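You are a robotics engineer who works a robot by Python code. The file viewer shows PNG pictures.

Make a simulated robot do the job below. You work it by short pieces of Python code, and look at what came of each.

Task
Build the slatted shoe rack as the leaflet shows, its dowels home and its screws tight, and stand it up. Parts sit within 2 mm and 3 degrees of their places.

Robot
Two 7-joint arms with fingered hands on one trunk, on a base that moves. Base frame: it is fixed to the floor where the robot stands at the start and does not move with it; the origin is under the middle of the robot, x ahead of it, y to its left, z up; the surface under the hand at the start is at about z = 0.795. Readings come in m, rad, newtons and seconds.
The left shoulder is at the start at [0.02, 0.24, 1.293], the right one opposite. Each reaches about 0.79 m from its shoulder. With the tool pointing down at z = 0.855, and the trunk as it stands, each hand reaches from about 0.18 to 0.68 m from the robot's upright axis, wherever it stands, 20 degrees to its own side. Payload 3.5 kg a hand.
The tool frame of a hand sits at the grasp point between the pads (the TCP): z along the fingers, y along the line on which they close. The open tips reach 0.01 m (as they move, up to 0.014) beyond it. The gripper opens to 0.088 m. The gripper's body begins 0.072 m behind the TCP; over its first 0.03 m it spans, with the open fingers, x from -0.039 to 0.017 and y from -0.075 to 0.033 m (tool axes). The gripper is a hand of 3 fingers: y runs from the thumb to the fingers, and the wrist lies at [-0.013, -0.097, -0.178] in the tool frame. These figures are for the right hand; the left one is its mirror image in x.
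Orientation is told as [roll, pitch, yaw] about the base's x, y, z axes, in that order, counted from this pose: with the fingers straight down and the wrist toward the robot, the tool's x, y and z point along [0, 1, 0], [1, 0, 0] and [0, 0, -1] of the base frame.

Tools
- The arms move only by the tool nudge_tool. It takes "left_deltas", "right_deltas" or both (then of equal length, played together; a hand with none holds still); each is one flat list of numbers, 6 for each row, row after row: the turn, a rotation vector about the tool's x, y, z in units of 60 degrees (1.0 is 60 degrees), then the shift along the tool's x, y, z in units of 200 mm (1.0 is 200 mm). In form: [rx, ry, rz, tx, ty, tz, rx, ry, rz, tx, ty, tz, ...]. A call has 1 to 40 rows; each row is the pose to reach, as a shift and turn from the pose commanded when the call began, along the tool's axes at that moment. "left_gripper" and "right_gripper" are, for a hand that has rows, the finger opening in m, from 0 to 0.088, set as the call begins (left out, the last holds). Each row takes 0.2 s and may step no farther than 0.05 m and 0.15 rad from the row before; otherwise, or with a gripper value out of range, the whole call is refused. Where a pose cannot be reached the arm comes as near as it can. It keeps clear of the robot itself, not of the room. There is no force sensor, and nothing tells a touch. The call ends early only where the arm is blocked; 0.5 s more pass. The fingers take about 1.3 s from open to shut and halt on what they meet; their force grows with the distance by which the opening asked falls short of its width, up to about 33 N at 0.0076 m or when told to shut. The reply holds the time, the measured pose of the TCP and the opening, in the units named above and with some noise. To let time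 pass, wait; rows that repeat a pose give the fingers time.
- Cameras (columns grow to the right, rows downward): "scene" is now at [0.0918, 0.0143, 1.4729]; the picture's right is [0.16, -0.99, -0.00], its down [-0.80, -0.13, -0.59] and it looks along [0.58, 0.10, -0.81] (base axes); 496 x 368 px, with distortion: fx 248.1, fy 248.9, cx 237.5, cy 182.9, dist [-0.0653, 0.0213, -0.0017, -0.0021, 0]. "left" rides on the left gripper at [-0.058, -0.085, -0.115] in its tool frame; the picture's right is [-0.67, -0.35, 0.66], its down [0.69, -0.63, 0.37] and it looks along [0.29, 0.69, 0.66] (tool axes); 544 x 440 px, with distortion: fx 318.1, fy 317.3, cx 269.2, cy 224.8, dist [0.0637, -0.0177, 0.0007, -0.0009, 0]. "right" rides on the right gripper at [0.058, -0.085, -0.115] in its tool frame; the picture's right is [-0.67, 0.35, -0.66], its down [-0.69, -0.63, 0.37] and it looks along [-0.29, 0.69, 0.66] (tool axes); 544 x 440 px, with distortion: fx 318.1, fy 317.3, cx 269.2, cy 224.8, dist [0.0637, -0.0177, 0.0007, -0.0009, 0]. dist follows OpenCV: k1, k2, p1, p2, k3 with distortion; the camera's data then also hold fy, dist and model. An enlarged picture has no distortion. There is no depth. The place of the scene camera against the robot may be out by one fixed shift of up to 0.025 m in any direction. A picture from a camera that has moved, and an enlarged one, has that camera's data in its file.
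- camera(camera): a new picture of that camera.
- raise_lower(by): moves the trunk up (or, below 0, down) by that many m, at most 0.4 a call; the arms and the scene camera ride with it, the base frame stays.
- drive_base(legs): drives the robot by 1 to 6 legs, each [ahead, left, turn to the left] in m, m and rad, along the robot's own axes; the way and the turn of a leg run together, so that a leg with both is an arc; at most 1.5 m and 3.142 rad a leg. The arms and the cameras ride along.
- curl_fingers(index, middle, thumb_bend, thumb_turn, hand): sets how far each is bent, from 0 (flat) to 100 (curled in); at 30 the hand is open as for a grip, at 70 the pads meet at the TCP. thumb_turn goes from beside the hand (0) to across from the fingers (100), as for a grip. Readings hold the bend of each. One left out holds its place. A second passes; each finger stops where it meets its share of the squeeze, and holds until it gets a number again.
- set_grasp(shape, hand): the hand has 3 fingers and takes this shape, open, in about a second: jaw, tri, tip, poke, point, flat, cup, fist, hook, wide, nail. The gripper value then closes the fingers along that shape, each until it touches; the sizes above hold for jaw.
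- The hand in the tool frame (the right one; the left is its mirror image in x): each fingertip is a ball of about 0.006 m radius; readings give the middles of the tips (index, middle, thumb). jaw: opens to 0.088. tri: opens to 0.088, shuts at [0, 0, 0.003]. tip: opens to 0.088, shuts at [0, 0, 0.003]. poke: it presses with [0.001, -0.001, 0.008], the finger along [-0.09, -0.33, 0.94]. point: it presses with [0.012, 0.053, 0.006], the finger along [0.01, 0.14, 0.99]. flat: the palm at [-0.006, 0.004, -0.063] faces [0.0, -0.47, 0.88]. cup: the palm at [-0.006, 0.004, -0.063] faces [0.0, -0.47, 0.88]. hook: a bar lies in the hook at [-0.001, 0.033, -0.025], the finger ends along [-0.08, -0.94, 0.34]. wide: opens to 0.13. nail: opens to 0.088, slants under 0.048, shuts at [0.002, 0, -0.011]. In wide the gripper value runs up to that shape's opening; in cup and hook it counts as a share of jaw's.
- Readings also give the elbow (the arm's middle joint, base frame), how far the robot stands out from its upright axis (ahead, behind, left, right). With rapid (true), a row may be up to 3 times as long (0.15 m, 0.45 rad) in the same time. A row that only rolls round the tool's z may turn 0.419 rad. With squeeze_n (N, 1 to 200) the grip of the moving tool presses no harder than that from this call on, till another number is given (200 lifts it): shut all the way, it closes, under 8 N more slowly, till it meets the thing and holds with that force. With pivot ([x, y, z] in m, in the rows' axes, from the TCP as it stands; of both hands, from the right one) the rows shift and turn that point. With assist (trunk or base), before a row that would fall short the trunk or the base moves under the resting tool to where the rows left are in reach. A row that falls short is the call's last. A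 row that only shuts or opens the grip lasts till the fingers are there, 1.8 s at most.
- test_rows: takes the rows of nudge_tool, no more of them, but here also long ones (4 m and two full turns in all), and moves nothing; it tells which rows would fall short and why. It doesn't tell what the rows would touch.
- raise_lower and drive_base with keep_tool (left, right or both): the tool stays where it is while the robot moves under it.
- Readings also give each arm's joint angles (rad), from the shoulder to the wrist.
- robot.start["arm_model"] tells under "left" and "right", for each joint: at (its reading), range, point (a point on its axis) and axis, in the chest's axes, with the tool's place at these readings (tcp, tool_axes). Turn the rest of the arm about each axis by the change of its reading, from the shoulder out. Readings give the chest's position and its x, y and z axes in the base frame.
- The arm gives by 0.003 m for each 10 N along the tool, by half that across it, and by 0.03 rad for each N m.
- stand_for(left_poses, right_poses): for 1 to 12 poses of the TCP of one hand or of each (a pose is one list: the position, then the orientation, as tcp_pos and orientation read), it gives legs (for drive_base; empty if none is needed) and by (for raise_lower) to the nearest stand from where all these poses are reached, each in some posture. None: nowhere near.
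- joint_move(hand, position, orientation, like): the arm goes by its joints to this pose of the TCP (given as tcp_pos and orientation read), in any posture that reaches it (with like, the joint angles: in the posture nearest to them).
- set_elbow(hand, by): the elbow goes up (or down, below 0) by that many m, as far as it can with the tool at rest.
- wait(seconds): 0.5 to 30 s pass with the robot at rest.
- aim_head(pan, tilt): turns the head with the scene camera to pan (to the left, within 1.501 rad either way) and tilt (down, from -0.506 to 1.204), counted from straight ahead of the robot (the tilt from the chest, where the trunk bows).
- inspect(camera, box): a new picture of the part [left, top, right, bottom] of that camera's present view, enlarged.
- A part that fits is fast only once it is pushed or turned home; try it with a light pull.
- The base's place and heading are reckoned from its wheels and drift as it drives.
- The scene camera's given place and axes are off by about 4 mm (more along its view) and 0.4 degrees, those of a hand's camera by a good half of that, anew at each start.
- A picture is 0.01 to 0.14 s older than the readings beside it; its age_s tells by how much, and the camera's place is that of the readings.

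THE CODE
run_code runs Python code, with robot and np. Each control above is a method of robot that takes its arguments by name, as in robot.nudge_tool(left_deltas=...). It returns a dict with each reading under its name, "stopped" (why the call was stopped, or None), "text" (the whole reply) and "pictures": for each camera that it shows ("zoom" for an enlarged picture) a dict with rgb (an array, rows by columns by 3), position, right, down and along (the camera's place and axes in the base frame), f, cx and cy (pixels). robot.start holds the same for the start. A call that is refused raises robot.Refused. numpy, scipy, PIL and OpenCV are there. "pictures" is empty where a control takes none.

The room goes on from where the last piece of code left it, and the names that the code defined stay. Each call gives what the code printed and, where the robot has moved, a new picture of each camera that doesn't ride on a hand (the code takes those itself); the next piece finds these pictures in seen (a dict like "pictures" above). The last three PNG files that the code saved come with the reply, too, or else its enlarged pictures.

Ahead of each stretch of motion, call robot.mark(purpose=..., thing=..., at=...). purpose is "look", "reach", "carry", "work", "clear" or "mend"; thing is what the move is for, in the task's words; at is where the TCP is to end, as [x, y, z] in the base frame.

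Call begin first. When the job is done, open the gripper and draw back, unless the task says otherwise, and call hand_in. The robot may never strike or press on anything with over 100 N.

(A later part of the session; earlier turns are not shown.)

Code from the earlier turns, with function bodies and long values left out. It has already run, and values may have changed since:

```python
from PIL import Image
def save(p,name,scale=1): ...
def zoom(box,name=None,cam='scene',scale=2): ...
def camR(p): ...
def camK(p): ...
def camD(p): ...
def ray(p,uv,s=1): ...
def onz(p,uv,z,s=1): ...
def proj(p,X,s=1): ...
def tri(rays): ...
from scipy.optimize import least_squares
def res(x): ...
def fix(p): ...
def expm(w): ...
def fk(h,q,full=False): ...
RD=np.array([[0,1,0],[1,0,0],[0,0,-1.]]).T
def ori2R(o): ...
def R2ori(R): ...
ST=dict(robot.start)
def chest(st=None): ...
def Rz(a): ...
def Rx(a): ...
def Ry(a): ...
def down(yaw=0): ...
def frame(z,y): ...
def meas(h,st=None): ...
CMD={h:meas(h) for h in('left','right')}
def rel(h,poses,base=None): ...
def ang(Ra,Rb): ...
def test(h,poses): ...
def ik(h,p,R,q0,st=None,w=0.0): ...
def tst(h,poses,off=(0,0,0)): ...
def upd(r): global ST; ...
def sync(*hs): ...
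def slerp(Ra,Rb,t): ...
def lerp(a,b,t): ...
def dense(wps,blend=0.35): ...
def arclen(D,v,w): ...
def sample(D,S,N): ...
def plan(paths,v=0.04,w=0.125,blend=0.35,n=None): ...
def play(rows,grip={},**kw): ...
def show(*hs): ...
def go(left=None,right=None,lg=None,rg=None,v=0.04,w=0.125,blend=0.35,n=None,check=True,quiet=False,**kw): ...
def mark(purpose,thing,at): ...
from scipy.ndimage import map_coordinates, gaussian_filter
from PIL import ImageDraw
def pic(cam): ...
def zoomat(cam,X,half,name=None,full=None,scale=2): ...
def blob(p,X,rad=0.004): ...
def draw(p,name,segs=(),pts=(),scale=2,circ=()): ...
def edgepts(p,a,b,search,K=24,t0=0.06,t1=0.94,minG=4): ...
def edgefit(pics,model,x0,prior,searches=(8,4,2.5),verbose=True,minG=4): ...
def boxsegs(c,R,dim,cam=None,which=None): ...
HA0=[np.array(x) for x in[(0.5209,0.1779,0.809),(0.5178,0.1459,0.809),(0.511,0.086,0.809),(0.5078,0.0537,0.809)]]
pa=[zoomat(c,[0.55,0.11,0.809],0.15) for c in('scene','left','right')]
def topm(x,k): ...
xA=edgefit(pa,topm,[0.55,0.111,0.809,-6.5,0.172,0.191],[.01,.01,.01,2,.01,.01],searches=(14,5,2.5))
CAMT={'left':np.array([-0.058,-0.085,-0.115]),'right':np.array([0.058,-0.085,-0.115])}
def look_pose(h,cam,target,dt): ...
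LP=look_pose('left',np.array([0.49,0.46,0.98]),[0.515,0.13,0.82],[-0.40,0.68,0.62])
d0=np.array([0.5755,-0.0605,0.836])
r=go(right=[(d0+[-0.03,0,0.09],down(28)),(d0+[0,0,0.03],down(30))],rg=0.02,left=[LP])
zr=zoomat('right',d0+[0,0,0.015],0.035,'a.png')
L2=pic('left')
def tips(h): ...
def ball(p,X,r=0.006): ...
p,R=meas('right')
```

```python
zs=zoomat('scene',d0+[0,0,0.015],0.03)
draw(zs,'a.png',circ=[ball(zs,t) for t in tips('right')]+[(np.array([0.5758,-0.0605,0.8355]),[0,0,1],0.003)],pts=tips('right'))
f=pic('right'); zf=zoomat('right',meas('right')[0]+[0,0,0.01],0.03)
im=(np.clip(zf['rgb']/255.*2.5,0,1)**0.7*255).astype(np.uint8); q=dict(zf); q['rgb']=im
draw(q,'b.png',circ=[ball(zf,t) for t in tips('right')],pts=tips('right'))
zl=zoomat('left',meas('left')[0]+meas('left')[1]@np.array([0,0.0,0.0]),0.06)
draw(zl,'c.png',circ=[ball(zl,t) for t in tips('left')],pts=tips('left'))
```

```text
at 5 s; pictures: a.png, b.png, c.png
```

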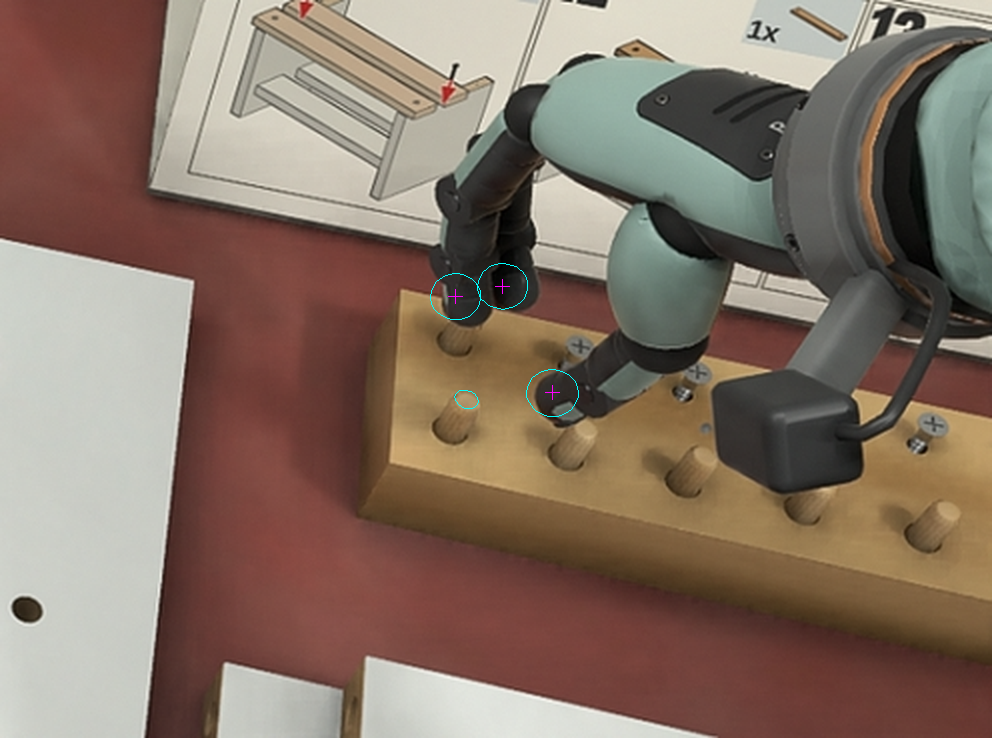

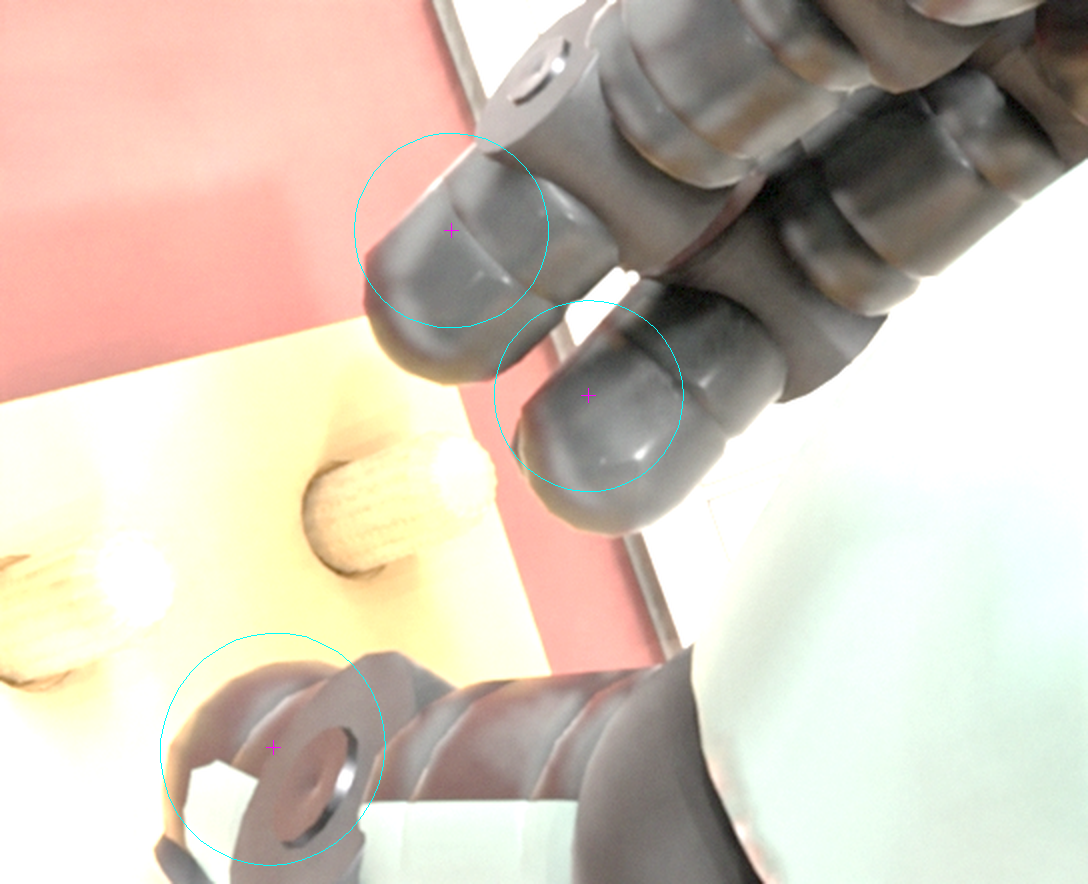

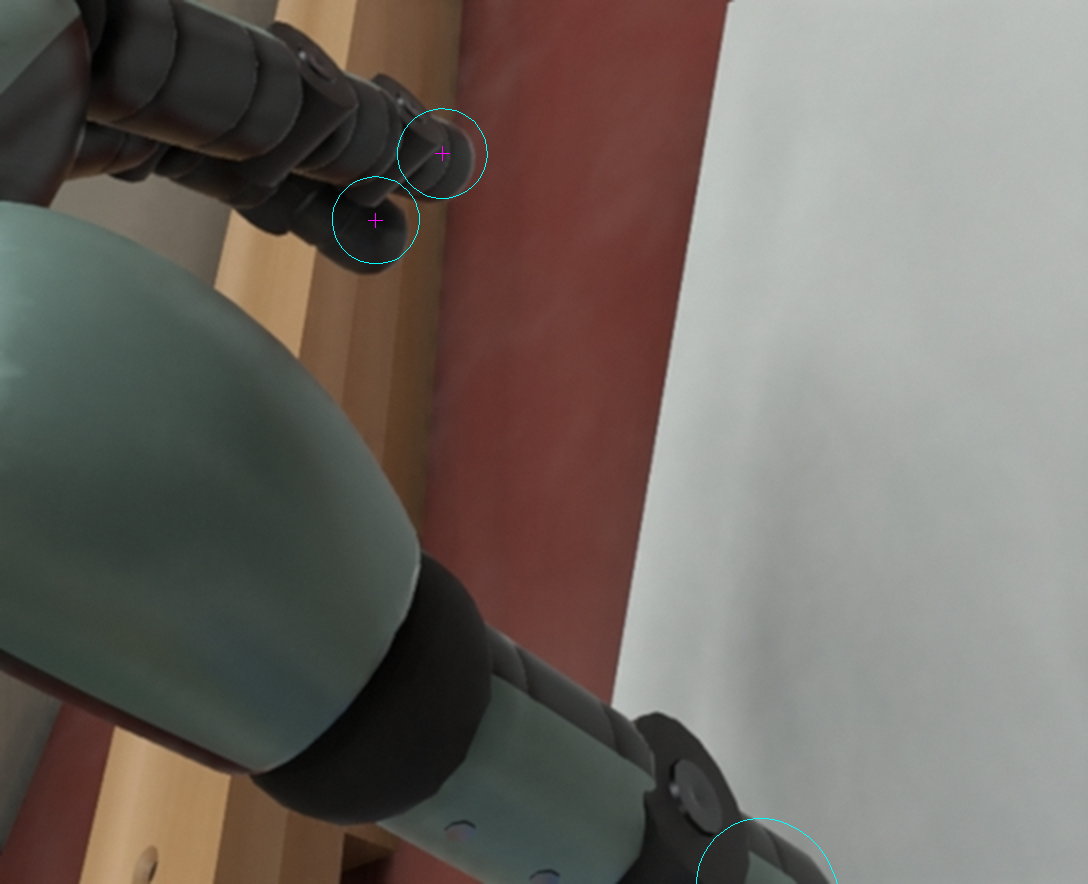

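```python
DOFF=np.array([-0.003,0.001,0.0])
Rp=down(30); d0=np.array([0.5756,-0.0605,0.8362])
g=d0-Rp@DOFF+[0,0,-0.0022]
sync('right'); mark('reach','dowel',g)
go(right=[(g+[0,0,0.012],Rp),(g,Rp)],v=0.015)
zr=zoomat('right',d0,0.03,'a.png')
print(ST['right_fingertips'])
```

```text
right pos [ 0.5721 -0.0574  0.8336] err mm [-1.1  1.  -0.4] rot err deg [0.31 0.04 0.14] w 0.019 t 6.5
[[0.0055, 0.0172, 0.0023], [-0.0089, 0.0163, 0.0035], [-0.0003, -0.017, 0.0033]]
at 7 s; pictures: scene, a.png
```

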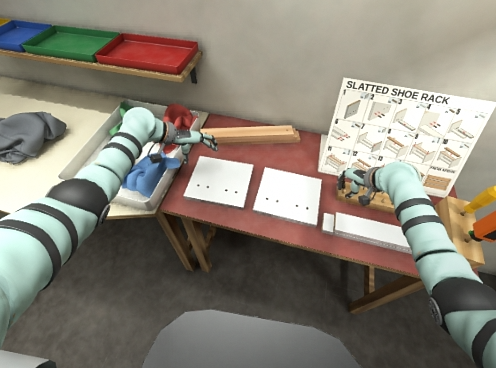

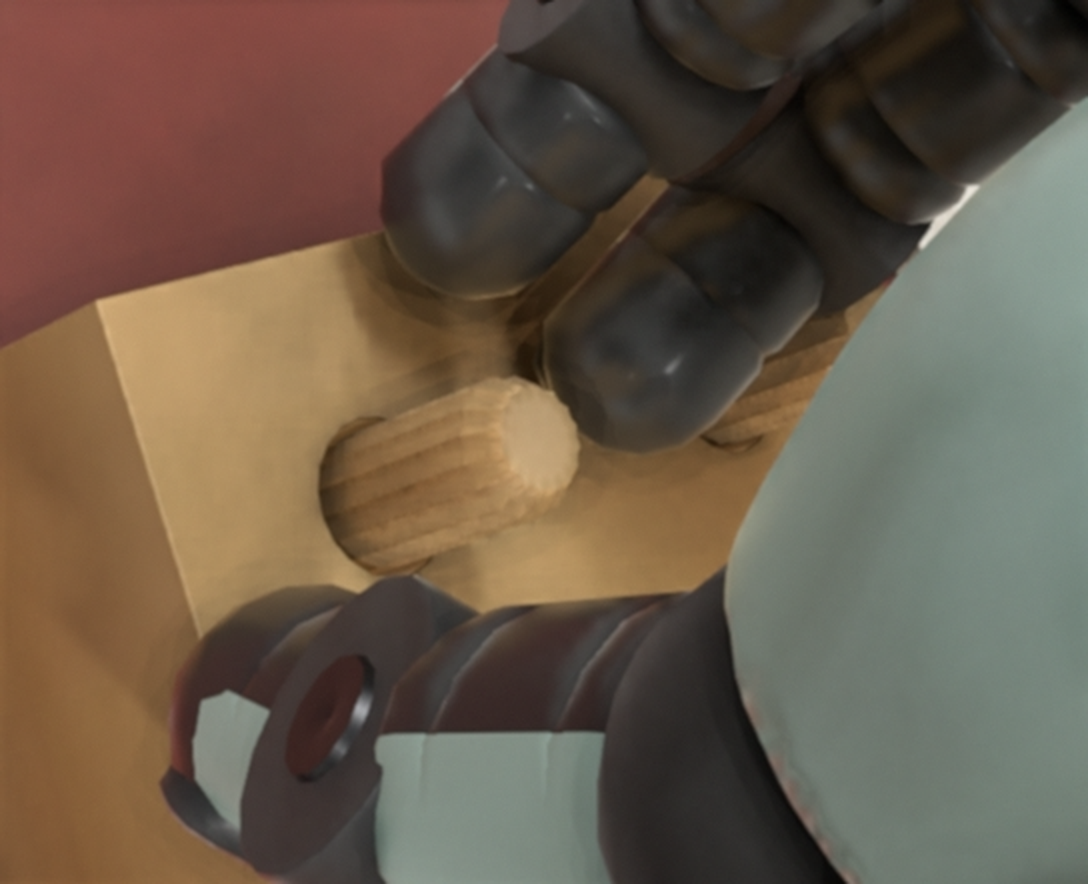

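```python
P=[];A=[]
for i in range(8):
    q=pic('right'); P.append(q['position']); A.append(q['along'])
print(np.array(P).std(0)*1000,np.array(A).std(0), np.array(P).mean(0))
p,R=meas('right')
for z in (0.835,0.8362,0.8375):
    X=onz(zr,(538,438),z,2); print(X,R.T@(X-p))
print(onz(zr,(96,300),0.822,2), R.T@(zr['position']-p))
```

```text
[0. 0. 0.] [0. 0. 0.] [ 0.471  -0.0498  0.9481]
[ 0.5764 -0.0602  0.835 ] [-0.0045  0.0023 -0.0014]
[ 0.5752 -0.0601  0.8362] [-0.0039  0.0014 -0.0026]
[ 0.574  -0.06    0.8375] [-0.0032  0.0004 -0.0039]
[ 0.5621 -0.0432  0.822 ] [ 0.0579 -0.0834 -0.1144]
at 7 s; pictures: none, as the robot has not moved
```

```python
def grip(h,wd,n=1,**kw):
    r=play({h:[CMD[h]]*n},{h:wd},**kw); show(h); print(ST[h+'_fingertips'],ST[h+'_bend']); return r
grip('right',0.0,squeeze_n=20)
zr=zoomat('right',d0,0.03,'a.png')
```

```text
right pos [ 0.572  -0.0578  0.8332] err mm [-1.2  0.6 -0.8] rot err deg [0.31 0.04 0.14] w 0.0 t 8.0
[[0.0055, -0.0014, -0.0004], [-0.0093, 0.0036, 0.0026], [-0.0011, 0.0046, -0.0015]] [73.0, 71.0, 77.0, 100.0]
at 8 s; pictures: scene, a.png
```

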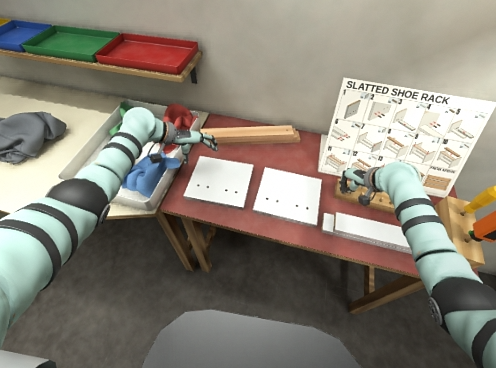

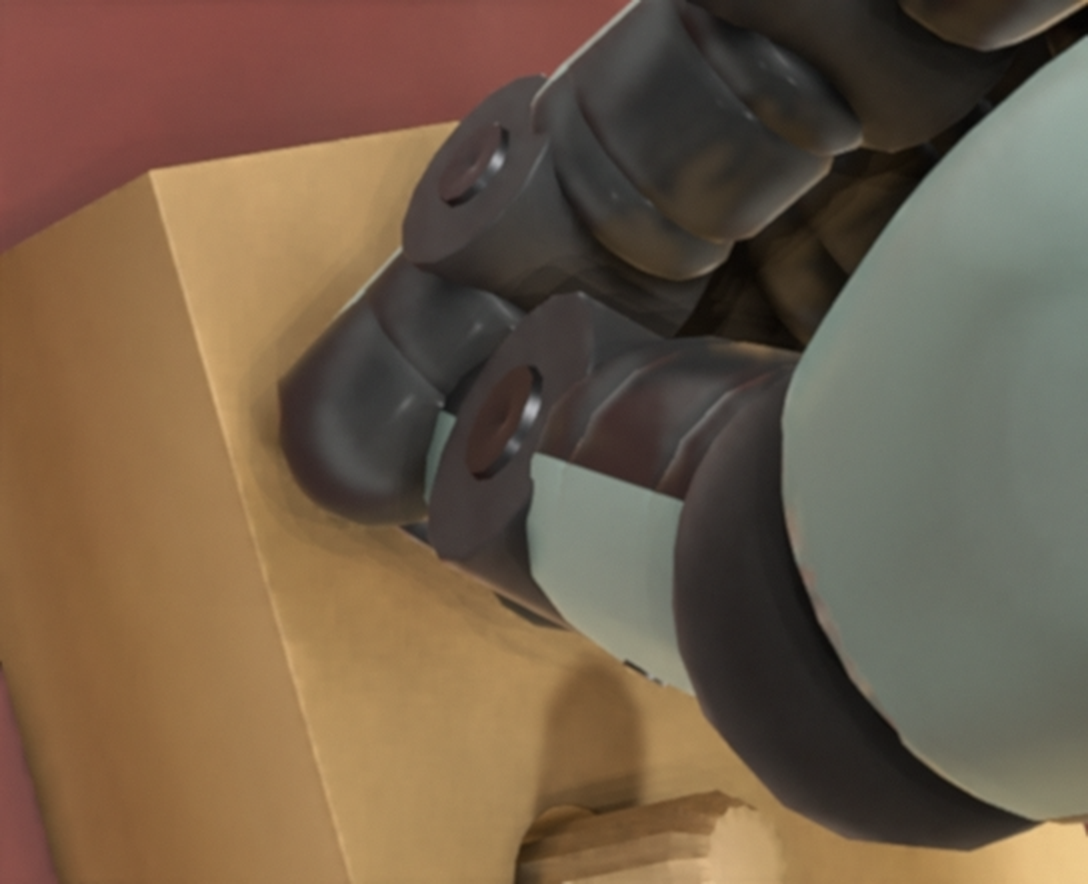

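```python
zs=zoomat('scene',d0,0.03); q=dict(zs); q['rgb']=(np.clip(zs['rgb']/255.*1.3,0,1)**0.7*255).astype(np.uint8); save(q,'a.png',2)
f=pic('right'); save(f,'b.png',2)
print(onz(zr,(150,171),0.822,2))
zl=zoomat('left',d0,0.03,'c.png')
```

```text
[ 0.5695 -0.0374  0.822 ]
at 13 s; pictures: a.png, b.png, c.png
```

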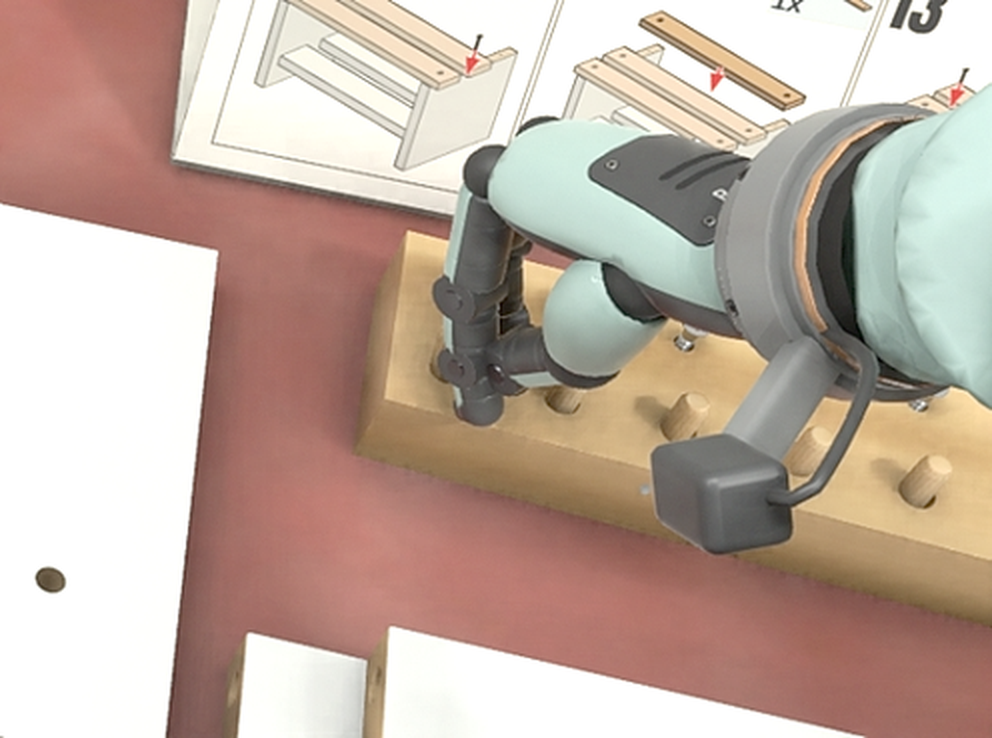

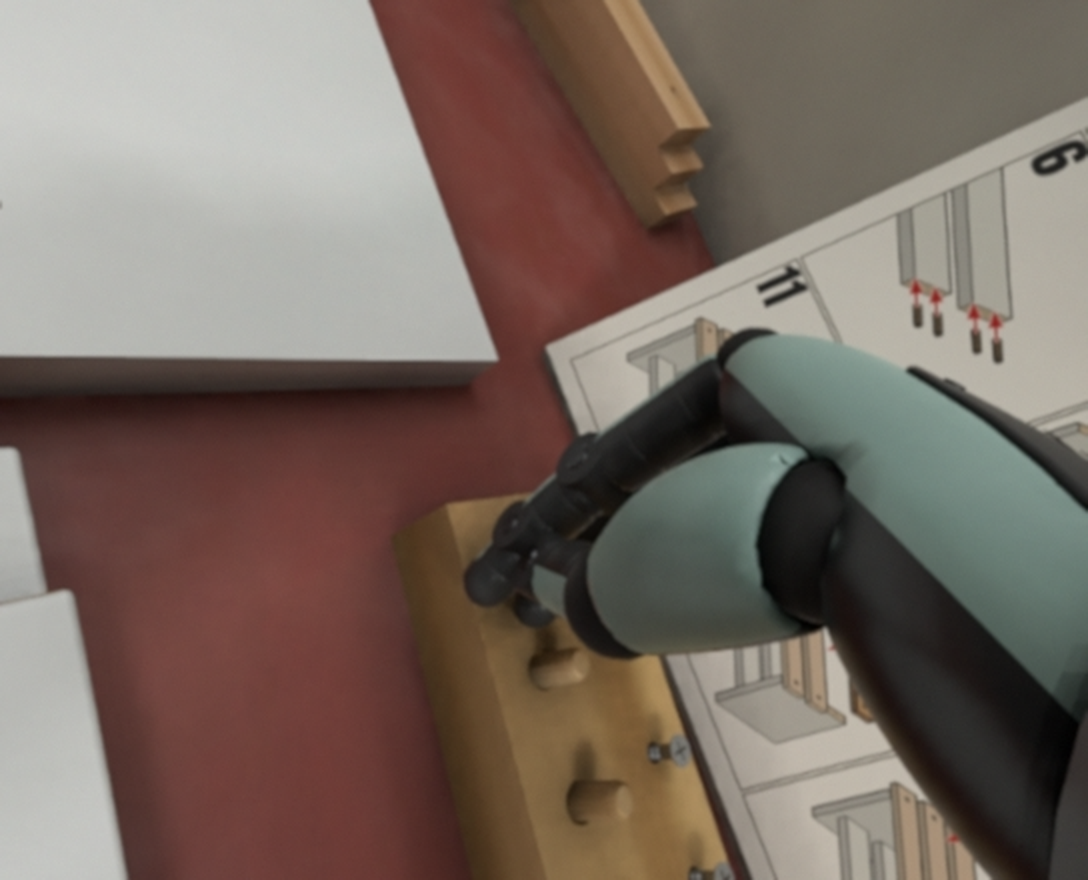

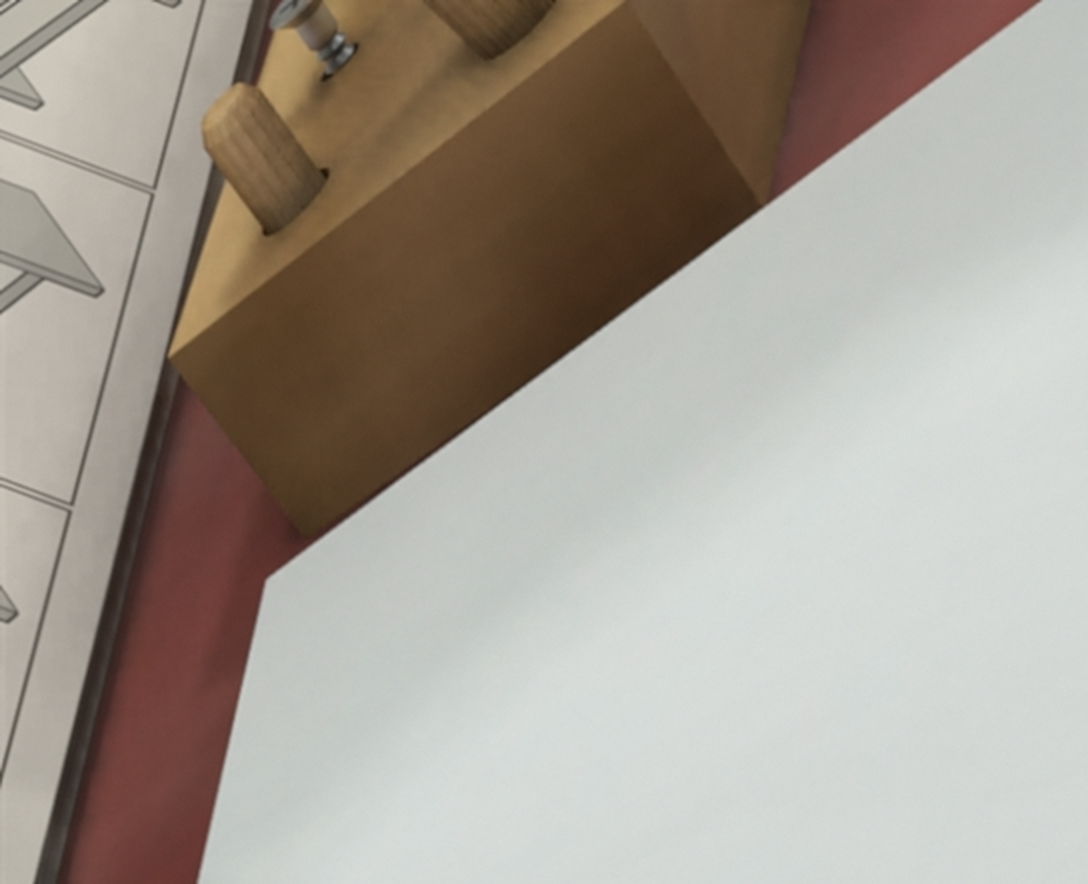

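```python
p,R=CMD['right']; mark('mend','dowel',p+[0,0,0.02])
go(right=[(p+[-0.002,-0.001,0.02],R)],v=0.012)
zr=zoomat('right',d0+[0.005,0.005,0.005],0.035,'a.png')
print(ST['right_fingertips'])
```

```text
right pos [ 0.571  -0.0585  0.8546] err mm [-0.2  0.9  0.6] rot err deg [0.31 0.04 0.14] w 0.0 t 14.4
[[0.0055, -0.005, 0.0004], [-0.0103, 0.001, 0.0032], [-0.0011, 0.0069, -0.0018]]
at 14 s; pictures: scene, a.png
```

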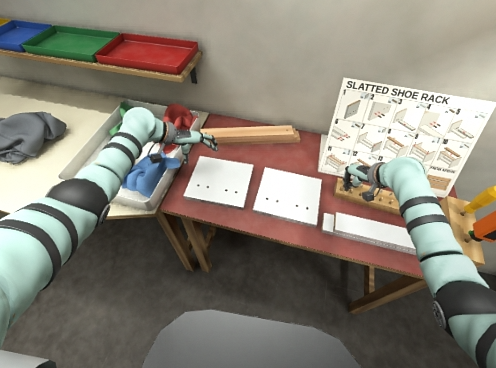

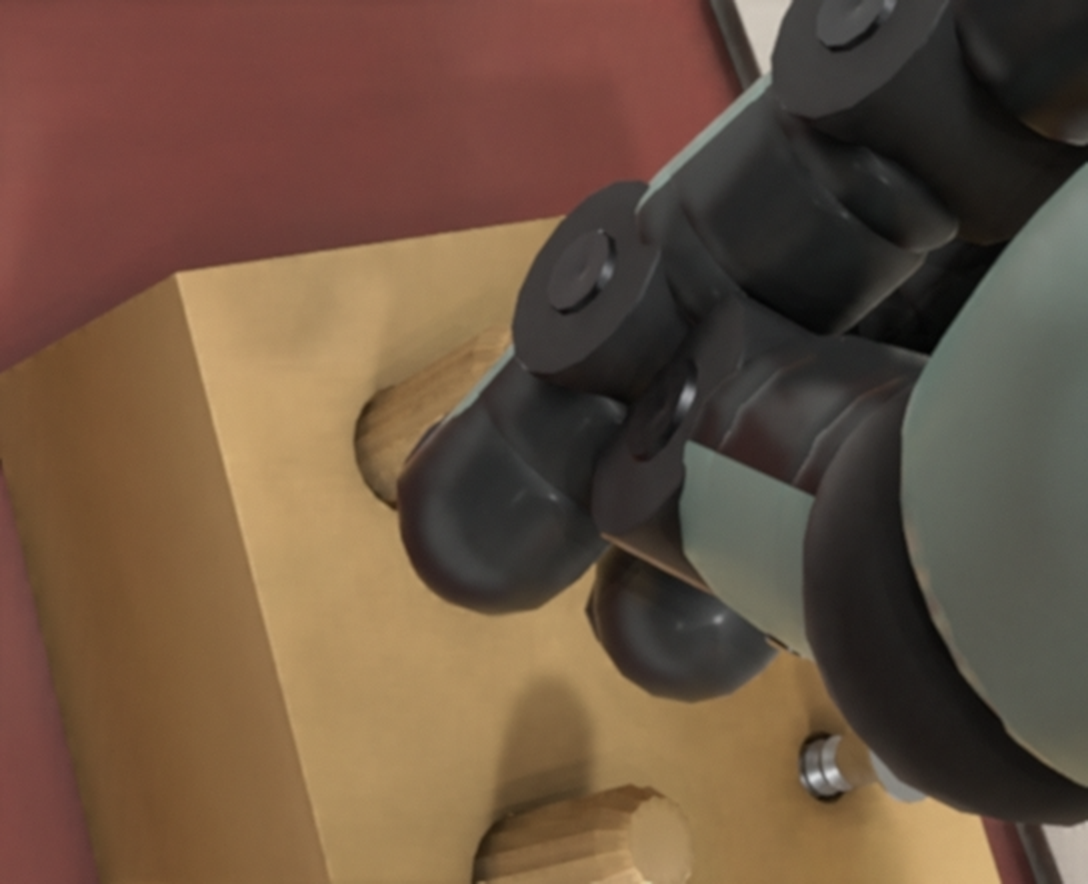

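```python
r=upd(robot.set_grasp(shape='tip',hand='right')); print(ST['right_fingertips'],ST['right_bend'])
grip('right',0.02,squeeze_n=6)
zr=zoomat('right',d0+[0.005,0.005,0.012],0.035)
draw(zr,'a.png',circ=[ball(zr,t) for t in tips('right')],pts=tips('right'))
zs=zoomat('scene',d0,0.03); draw(zs,'b.png',circ=[ball(zs,t) for t in tips('right')])
```

```text
[[0.0022, 0.0443, 0.0024], [-0.0083, -0.0043, -0.0374], [-0.0011, -0.0407, 0.0039]] [35.0, 92.0, 33.0, 99.0]
right pos [ 0.5709 -0.0584  0.8545] err mm [-0.3  1.   0.5] rot err deg [0.31 0.04 0.14] w 0.02 t 17.1
[[-0.0005, 0.0141, 0.0028], [-0.0079, -0.0027, -0.04], [-0.0011, -0.016, 0.0012]] [62.0, 93.0, 61.0, 100.0]
at 17 s; pictures: scene, a.png, b.png
```

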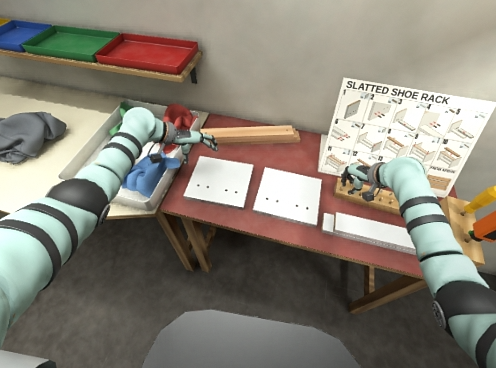

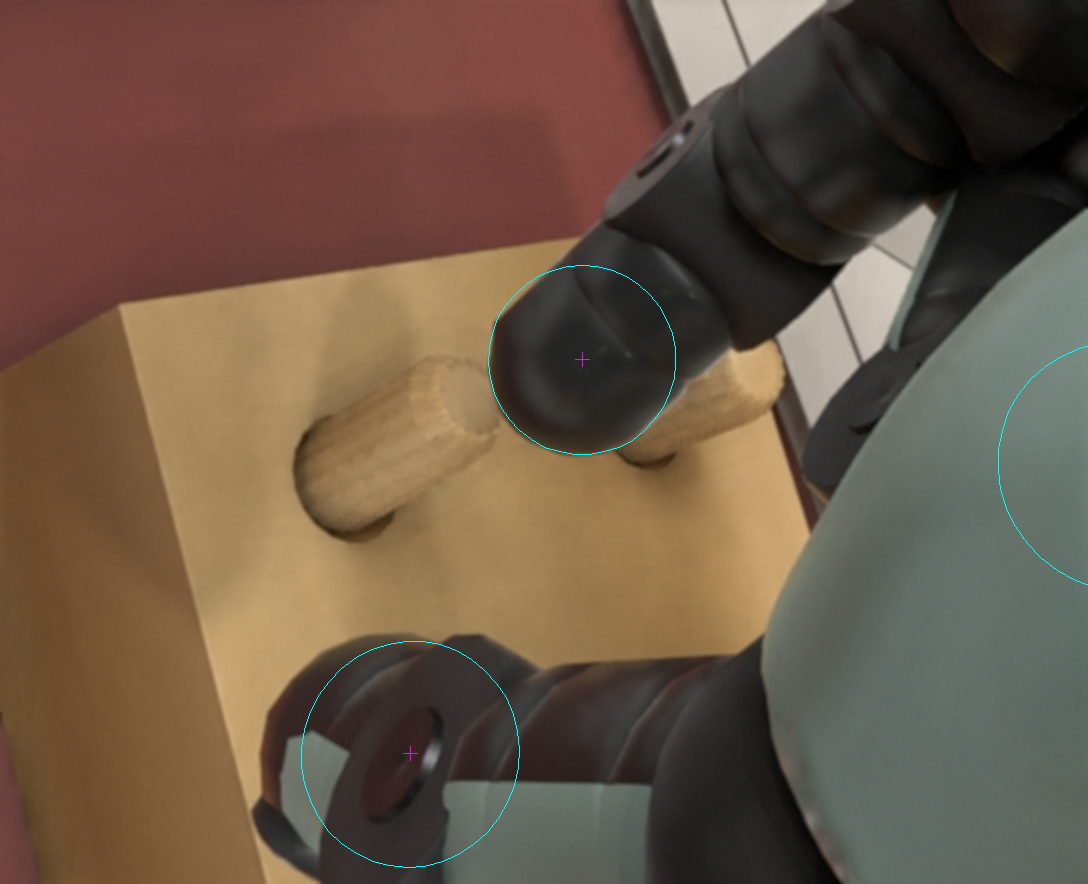

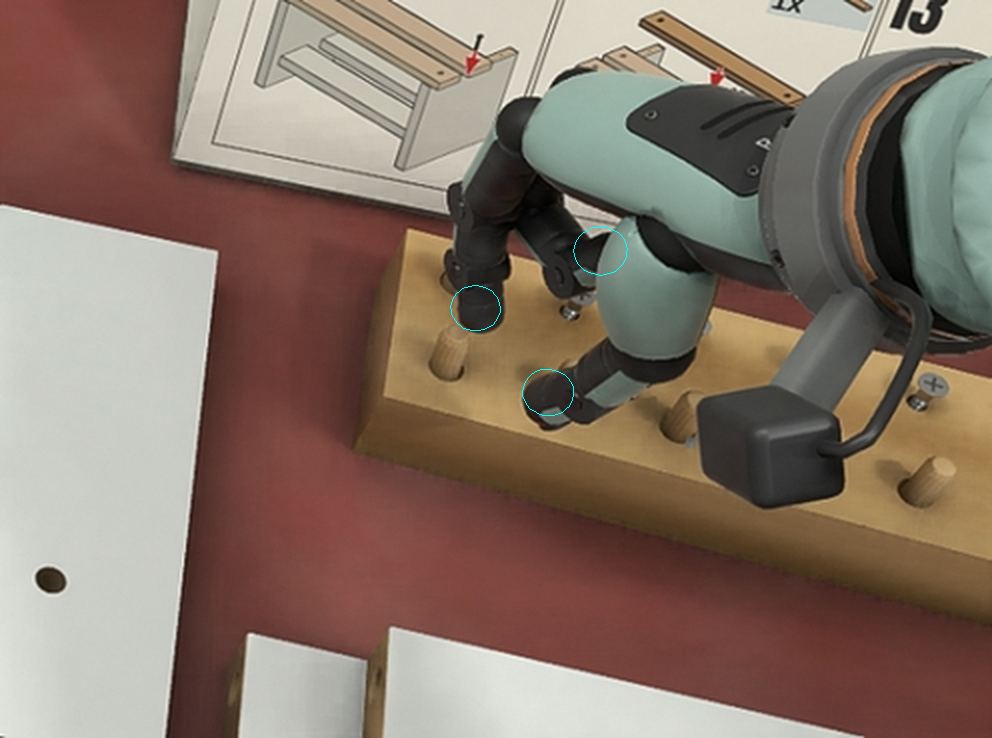

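```python
print('top',onz(zr,(470,398),0.8362,2),'hole',onz(zr,(350,477),0.822,2),'corner',onz(zr,(119,304),0.822,2))
t=onz(zr,(470,398),0.8362,2); b=onz(zr,(350,477),0.822,2)
dd=t+(b-t)*0.4; print(dd)
DOFF=np.array([0.0,-0.0005,0.0])
g=np.r_[dd[:2],0.8338]-Rp@DOFF
sync('right'); mark('reach','dowel',g)
go(right=[(g+[0,0,0.012],Rp),(g,Rp)],v=0.012)
zr=zoomat('right',g,0.03)
p,R=meas('right'); draw(zr,'a.png',pts=[p+R@np.array([0,y,0.003]) for y in(-0.016,0,0.014)],circ=[(t,[0,0,1],0.003)])
print(R.T@(dd-p))
```

```text
top [ 0.587  -0.0511  0.8362] hole [ 0.586  -0.0528  0.822 ] corner [ 0.5734 -0.0353  0.822 ]
[ 0.5866 -0.0518  0.8305]
right pos [ 0.5869 -0.0515  0.8351] err mm [-0.2  0.1  1.3] rot err deg [-0.14  0.12 -0.32] w 0.023 t 18.4
[-0.0001 -0.0004  0.0046]
at 18 s; pictures: scene, a.png
```

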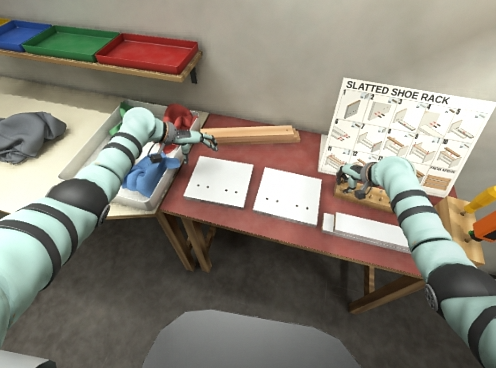

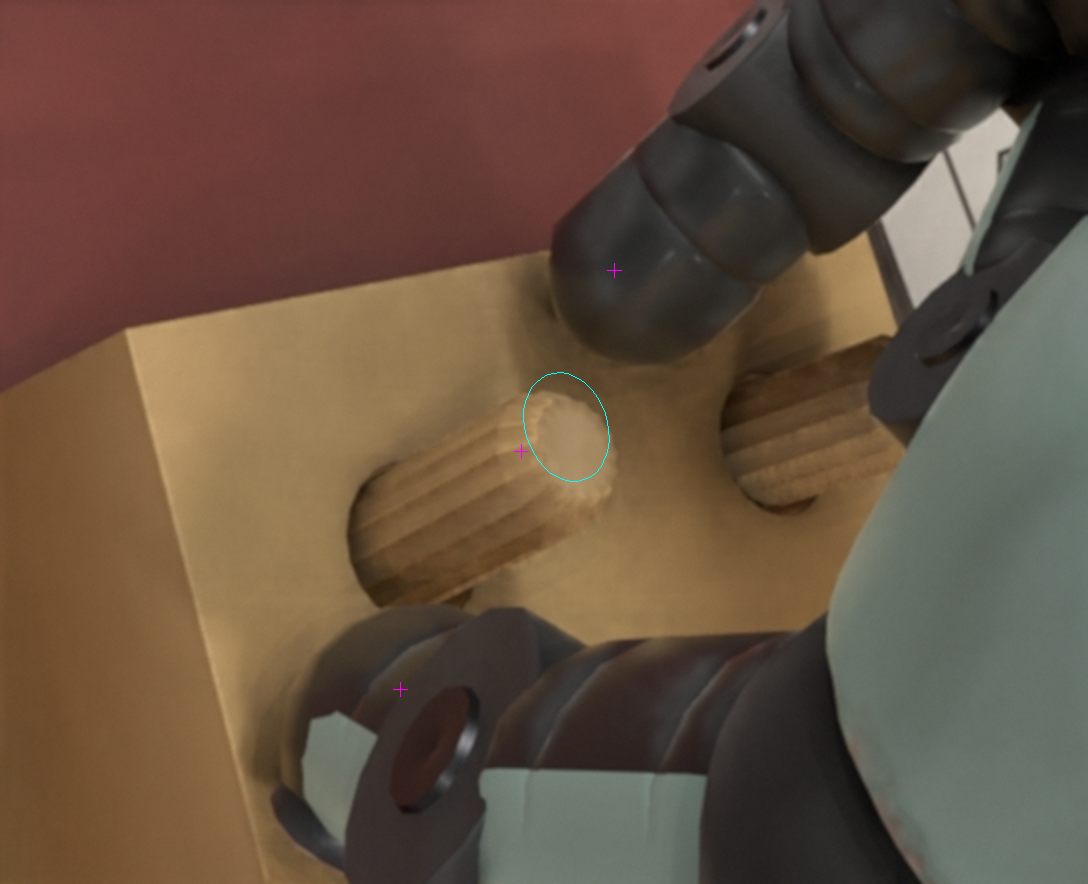

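```python
p,R=CMD['right']
go(right=[(p+[0,0,-0.0017],R)],n=1)
grip('right',0.0,squeeze_n=6)
zr=zoomat('right',g,0.03,'a.png')
```

```text
right pos [ 0.5879 -0.0512  0.8332] err mm [0.8 0.4 1.1] rot err deg [-0.14  0.12 -0.32] w 0.0233 t 18.9
right pos [ 0.5884 -0.0511  0.8329] err mm [1.3 0.5 0.8] rot err deg [-0.11  0.07 -0.32] w 0.0107 t 19.6
[[0.0, 0.0123, 0.0039], [-0.0081, -0.0034, -0.0397], [0.0, -0.0122, 0.0041]] [62.0, 93.0, 66.0, 100.0]
at 20 s; pictures: scene, a.png
```

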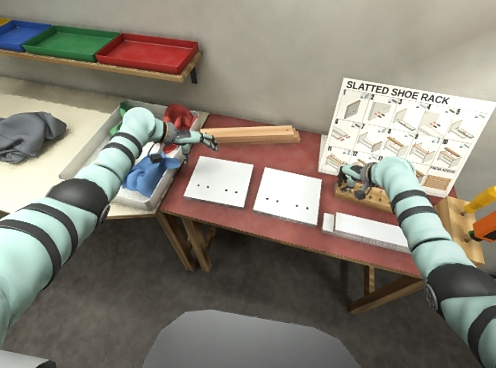

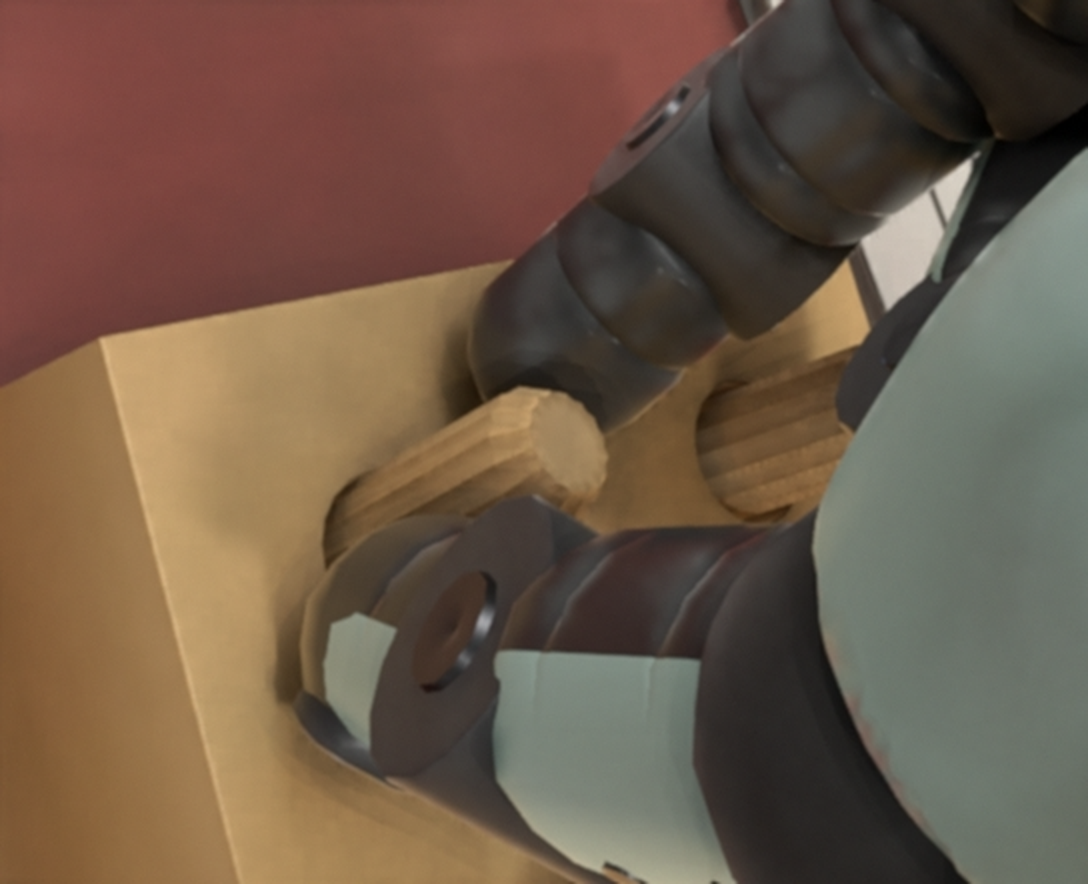

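```python
zr=zoomat('right',g,0.03,'a.png')
p,R=CMD['right']; mark('carry','dowel',p+[0,0,0.035])
go(right=[(p+[-0.001,-0.001,0.035],R)],v=0.009)
print(ST['right_fingertips'])
zr=zoomat('right',meas('right')[0]+[0,0,-0.01],0.03,'b.png')
zs=zoomat('scene',meas('right')[0],0.03,'c.png')
```

```text
right pos [ 0.5889 -0.0522  0.8673] err mm [2.8 0.4 0.2] rot err deg [-0.14  0.12 -0.44] w 0.003 t 21.5
[[0.0007, 0.0066, 0.0048], [-0.0073, -0.0032, -0.0453], [0.0005, -0.0088, 0.0024]]
at 21 s; pictures: scene, a.png, b.png, c.png
```

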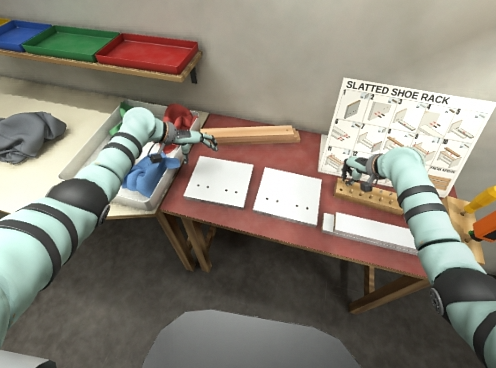

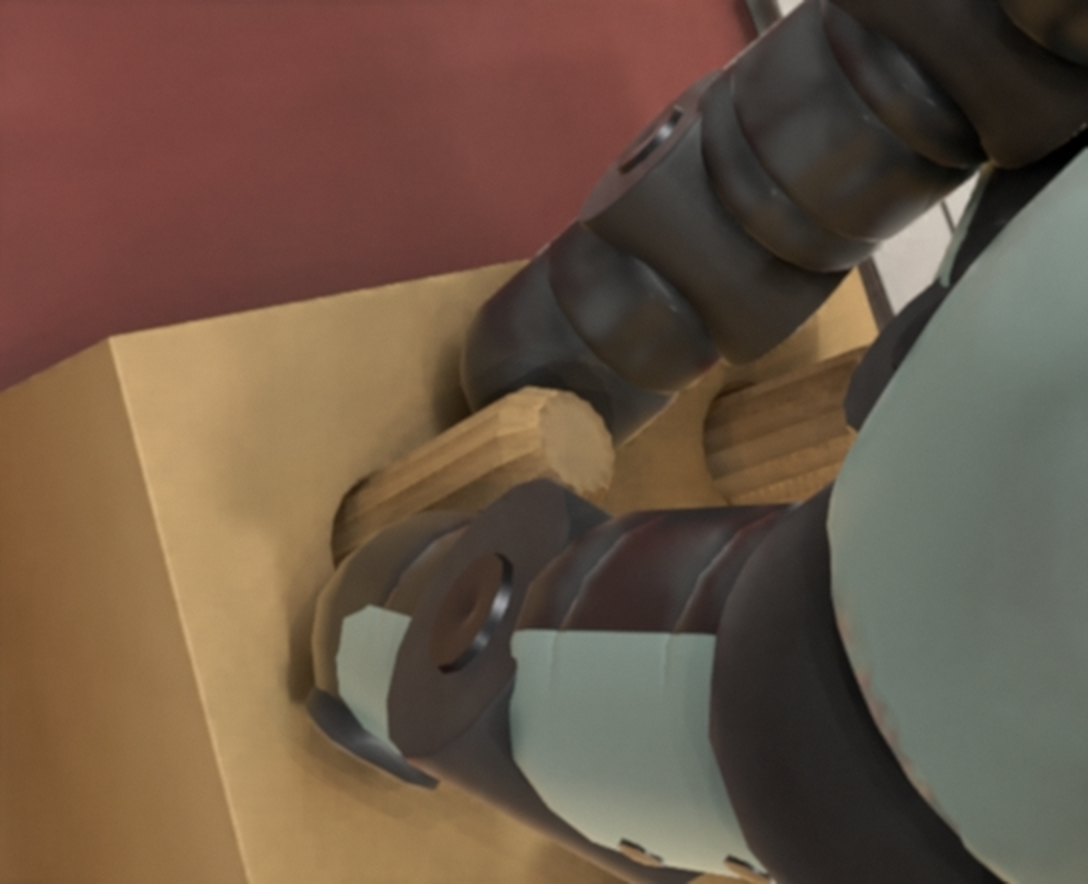

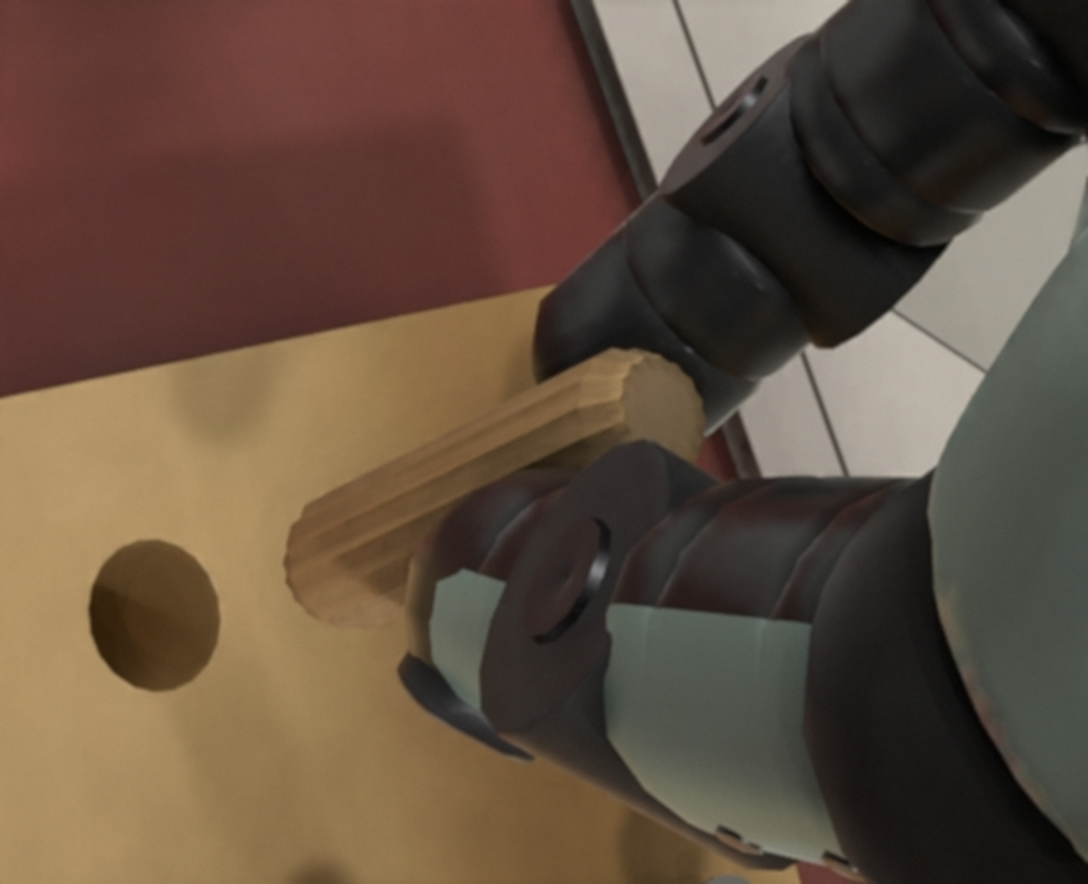

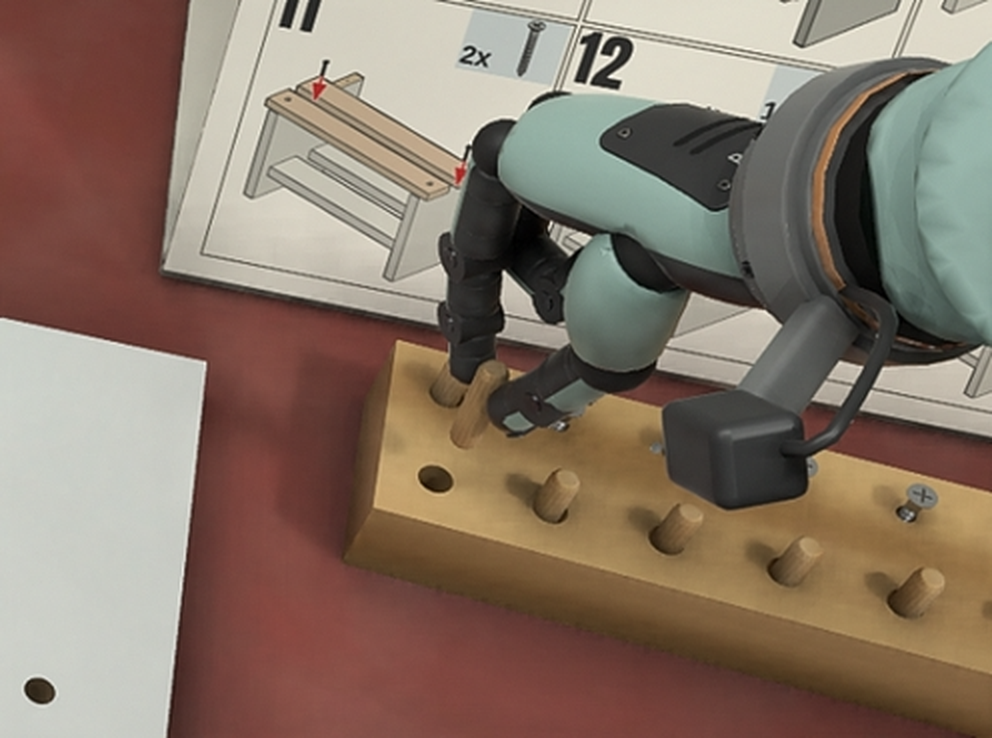

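```python
HA=[np.array(x) for x in[(0.5205,0.1743,0.8115),(0.5168,0.1425,0.8115),(0.5098,0.0825,0.8115),(0.5061,0.0505,0.8115)]]
LP=look_pose('left',np.array([0.48,0.47,0.96]),[0.515,0.13,0.83],[-0.127,0.706,0.823]); print(LP[0],[LP[0]+LP[1]@np.array(t) for t in ST['left_fingertips']])
sync(); tgt=HA[0]+[0,0,0.036]
mark('carry','dowel',tgt)
go(right=[(np.r_[0.535,0.11,0.87],Rp),(tgt,Rp)],left=[LP])
p,R=meas('right'); Xb=p+[0,0,-0.022]
Z=[zoomat(c,Xb,0.03,n) for c,n in(('right','a.png'),('left','b.png'),('scene','c.png'))]
```

```text
yaw,pitch [-76.9731 -28.4028]
[0.5657 0.3569 0.8993] [array([0.5712, 0.3129, 0.9201]), array([0.5851, 0.3147, 0.92  ]), array([0.5564, 0.3991, 0.8751])]
left hand would fall short: row 6, 8 (row 6: the arm is stretched; short by 0.003 m and 0.035 rad; the last pose is in reach with the trunk moved by -0.1 m; with assist the robot looks for a place from which the rows are in reach)
left fingertips at the last pose, as now bent (base frame): [[0.572, 0.313, 0.922], [0.585, 0.315, 0.921], [0.557, 0.399, 0.875]]
right fingertips at the last pose, as now bent (base frame): [[0.523, 0.178, 0.844], [0.518, 0.166, 0.893], [0.51, 0.169, 0.845]]
Traceback (most recent call last):
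  File "code26", line 5, in <module>
    go(right=[(np.r_[0.535,0.11,0.87],Rp),(tgt,Rp)],left=[LP])
    ~~^^^^^^^^^^^^^^^^^^^^^^^^^^^^^^^^^^^^^^^^^^^^^^^^^^^^^^^^
  File "code12", line 55, in go
    if 'fall short' in t: print(t); raise RuntimeError('not in reach')
                                    ^^^^^^^^^^^^^^^^^^^^^^^^^^^^^^^^^^
RuntimeError: not in reach
at 21 s; pictures: scene
```

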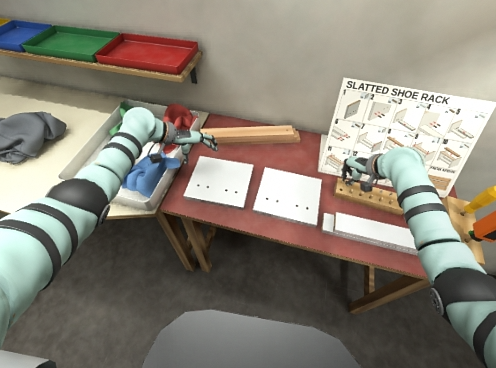

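```python
LP=look_pose('left',np.array([0.455,0.44,0.965]),[0.515,0.13,0.83],[-0.127,0.706,0.823]); print(LP[0],[LP[0]+LP[1]@np.array(t) for t in ST['left_fingertips']])
go(right=[(np.r_[0.535,0.11,0.87],Rp),(tgt,Rp)],left=[LP])
p,R=meas('right'); Xb=p+[0,0,-0.022]
Z=[zoomat(c,Xb,0.03,n) for c,n in(('right','a.png'),('left','b.png'),('scene','c.png'))]
```

```text
yaw,pitch [-71.7777 -26.0591]
[0.5498 0.3376 0.899 ] [array([0.5594, 0.2935, 0.918 ]), array([0.5732, 0.2966, 0.9179]), array([0.5364, 0.3797, 0.8767])]
left pos [0.5498 0.3388 0.8991] err mm [0.  1.2 0.1] rot err deg [-0.23 -0.24  0.29] w 0.0878 t 24.1
right pos [0.5172 0.1729 0.8461] err mm [-3.3 -1.4 -1.4] rot err deg [0.23 0.07 0.19] w 0.0026 t 24.1
at 24 s; pictures: scene, a.png, b.png, c.png
```

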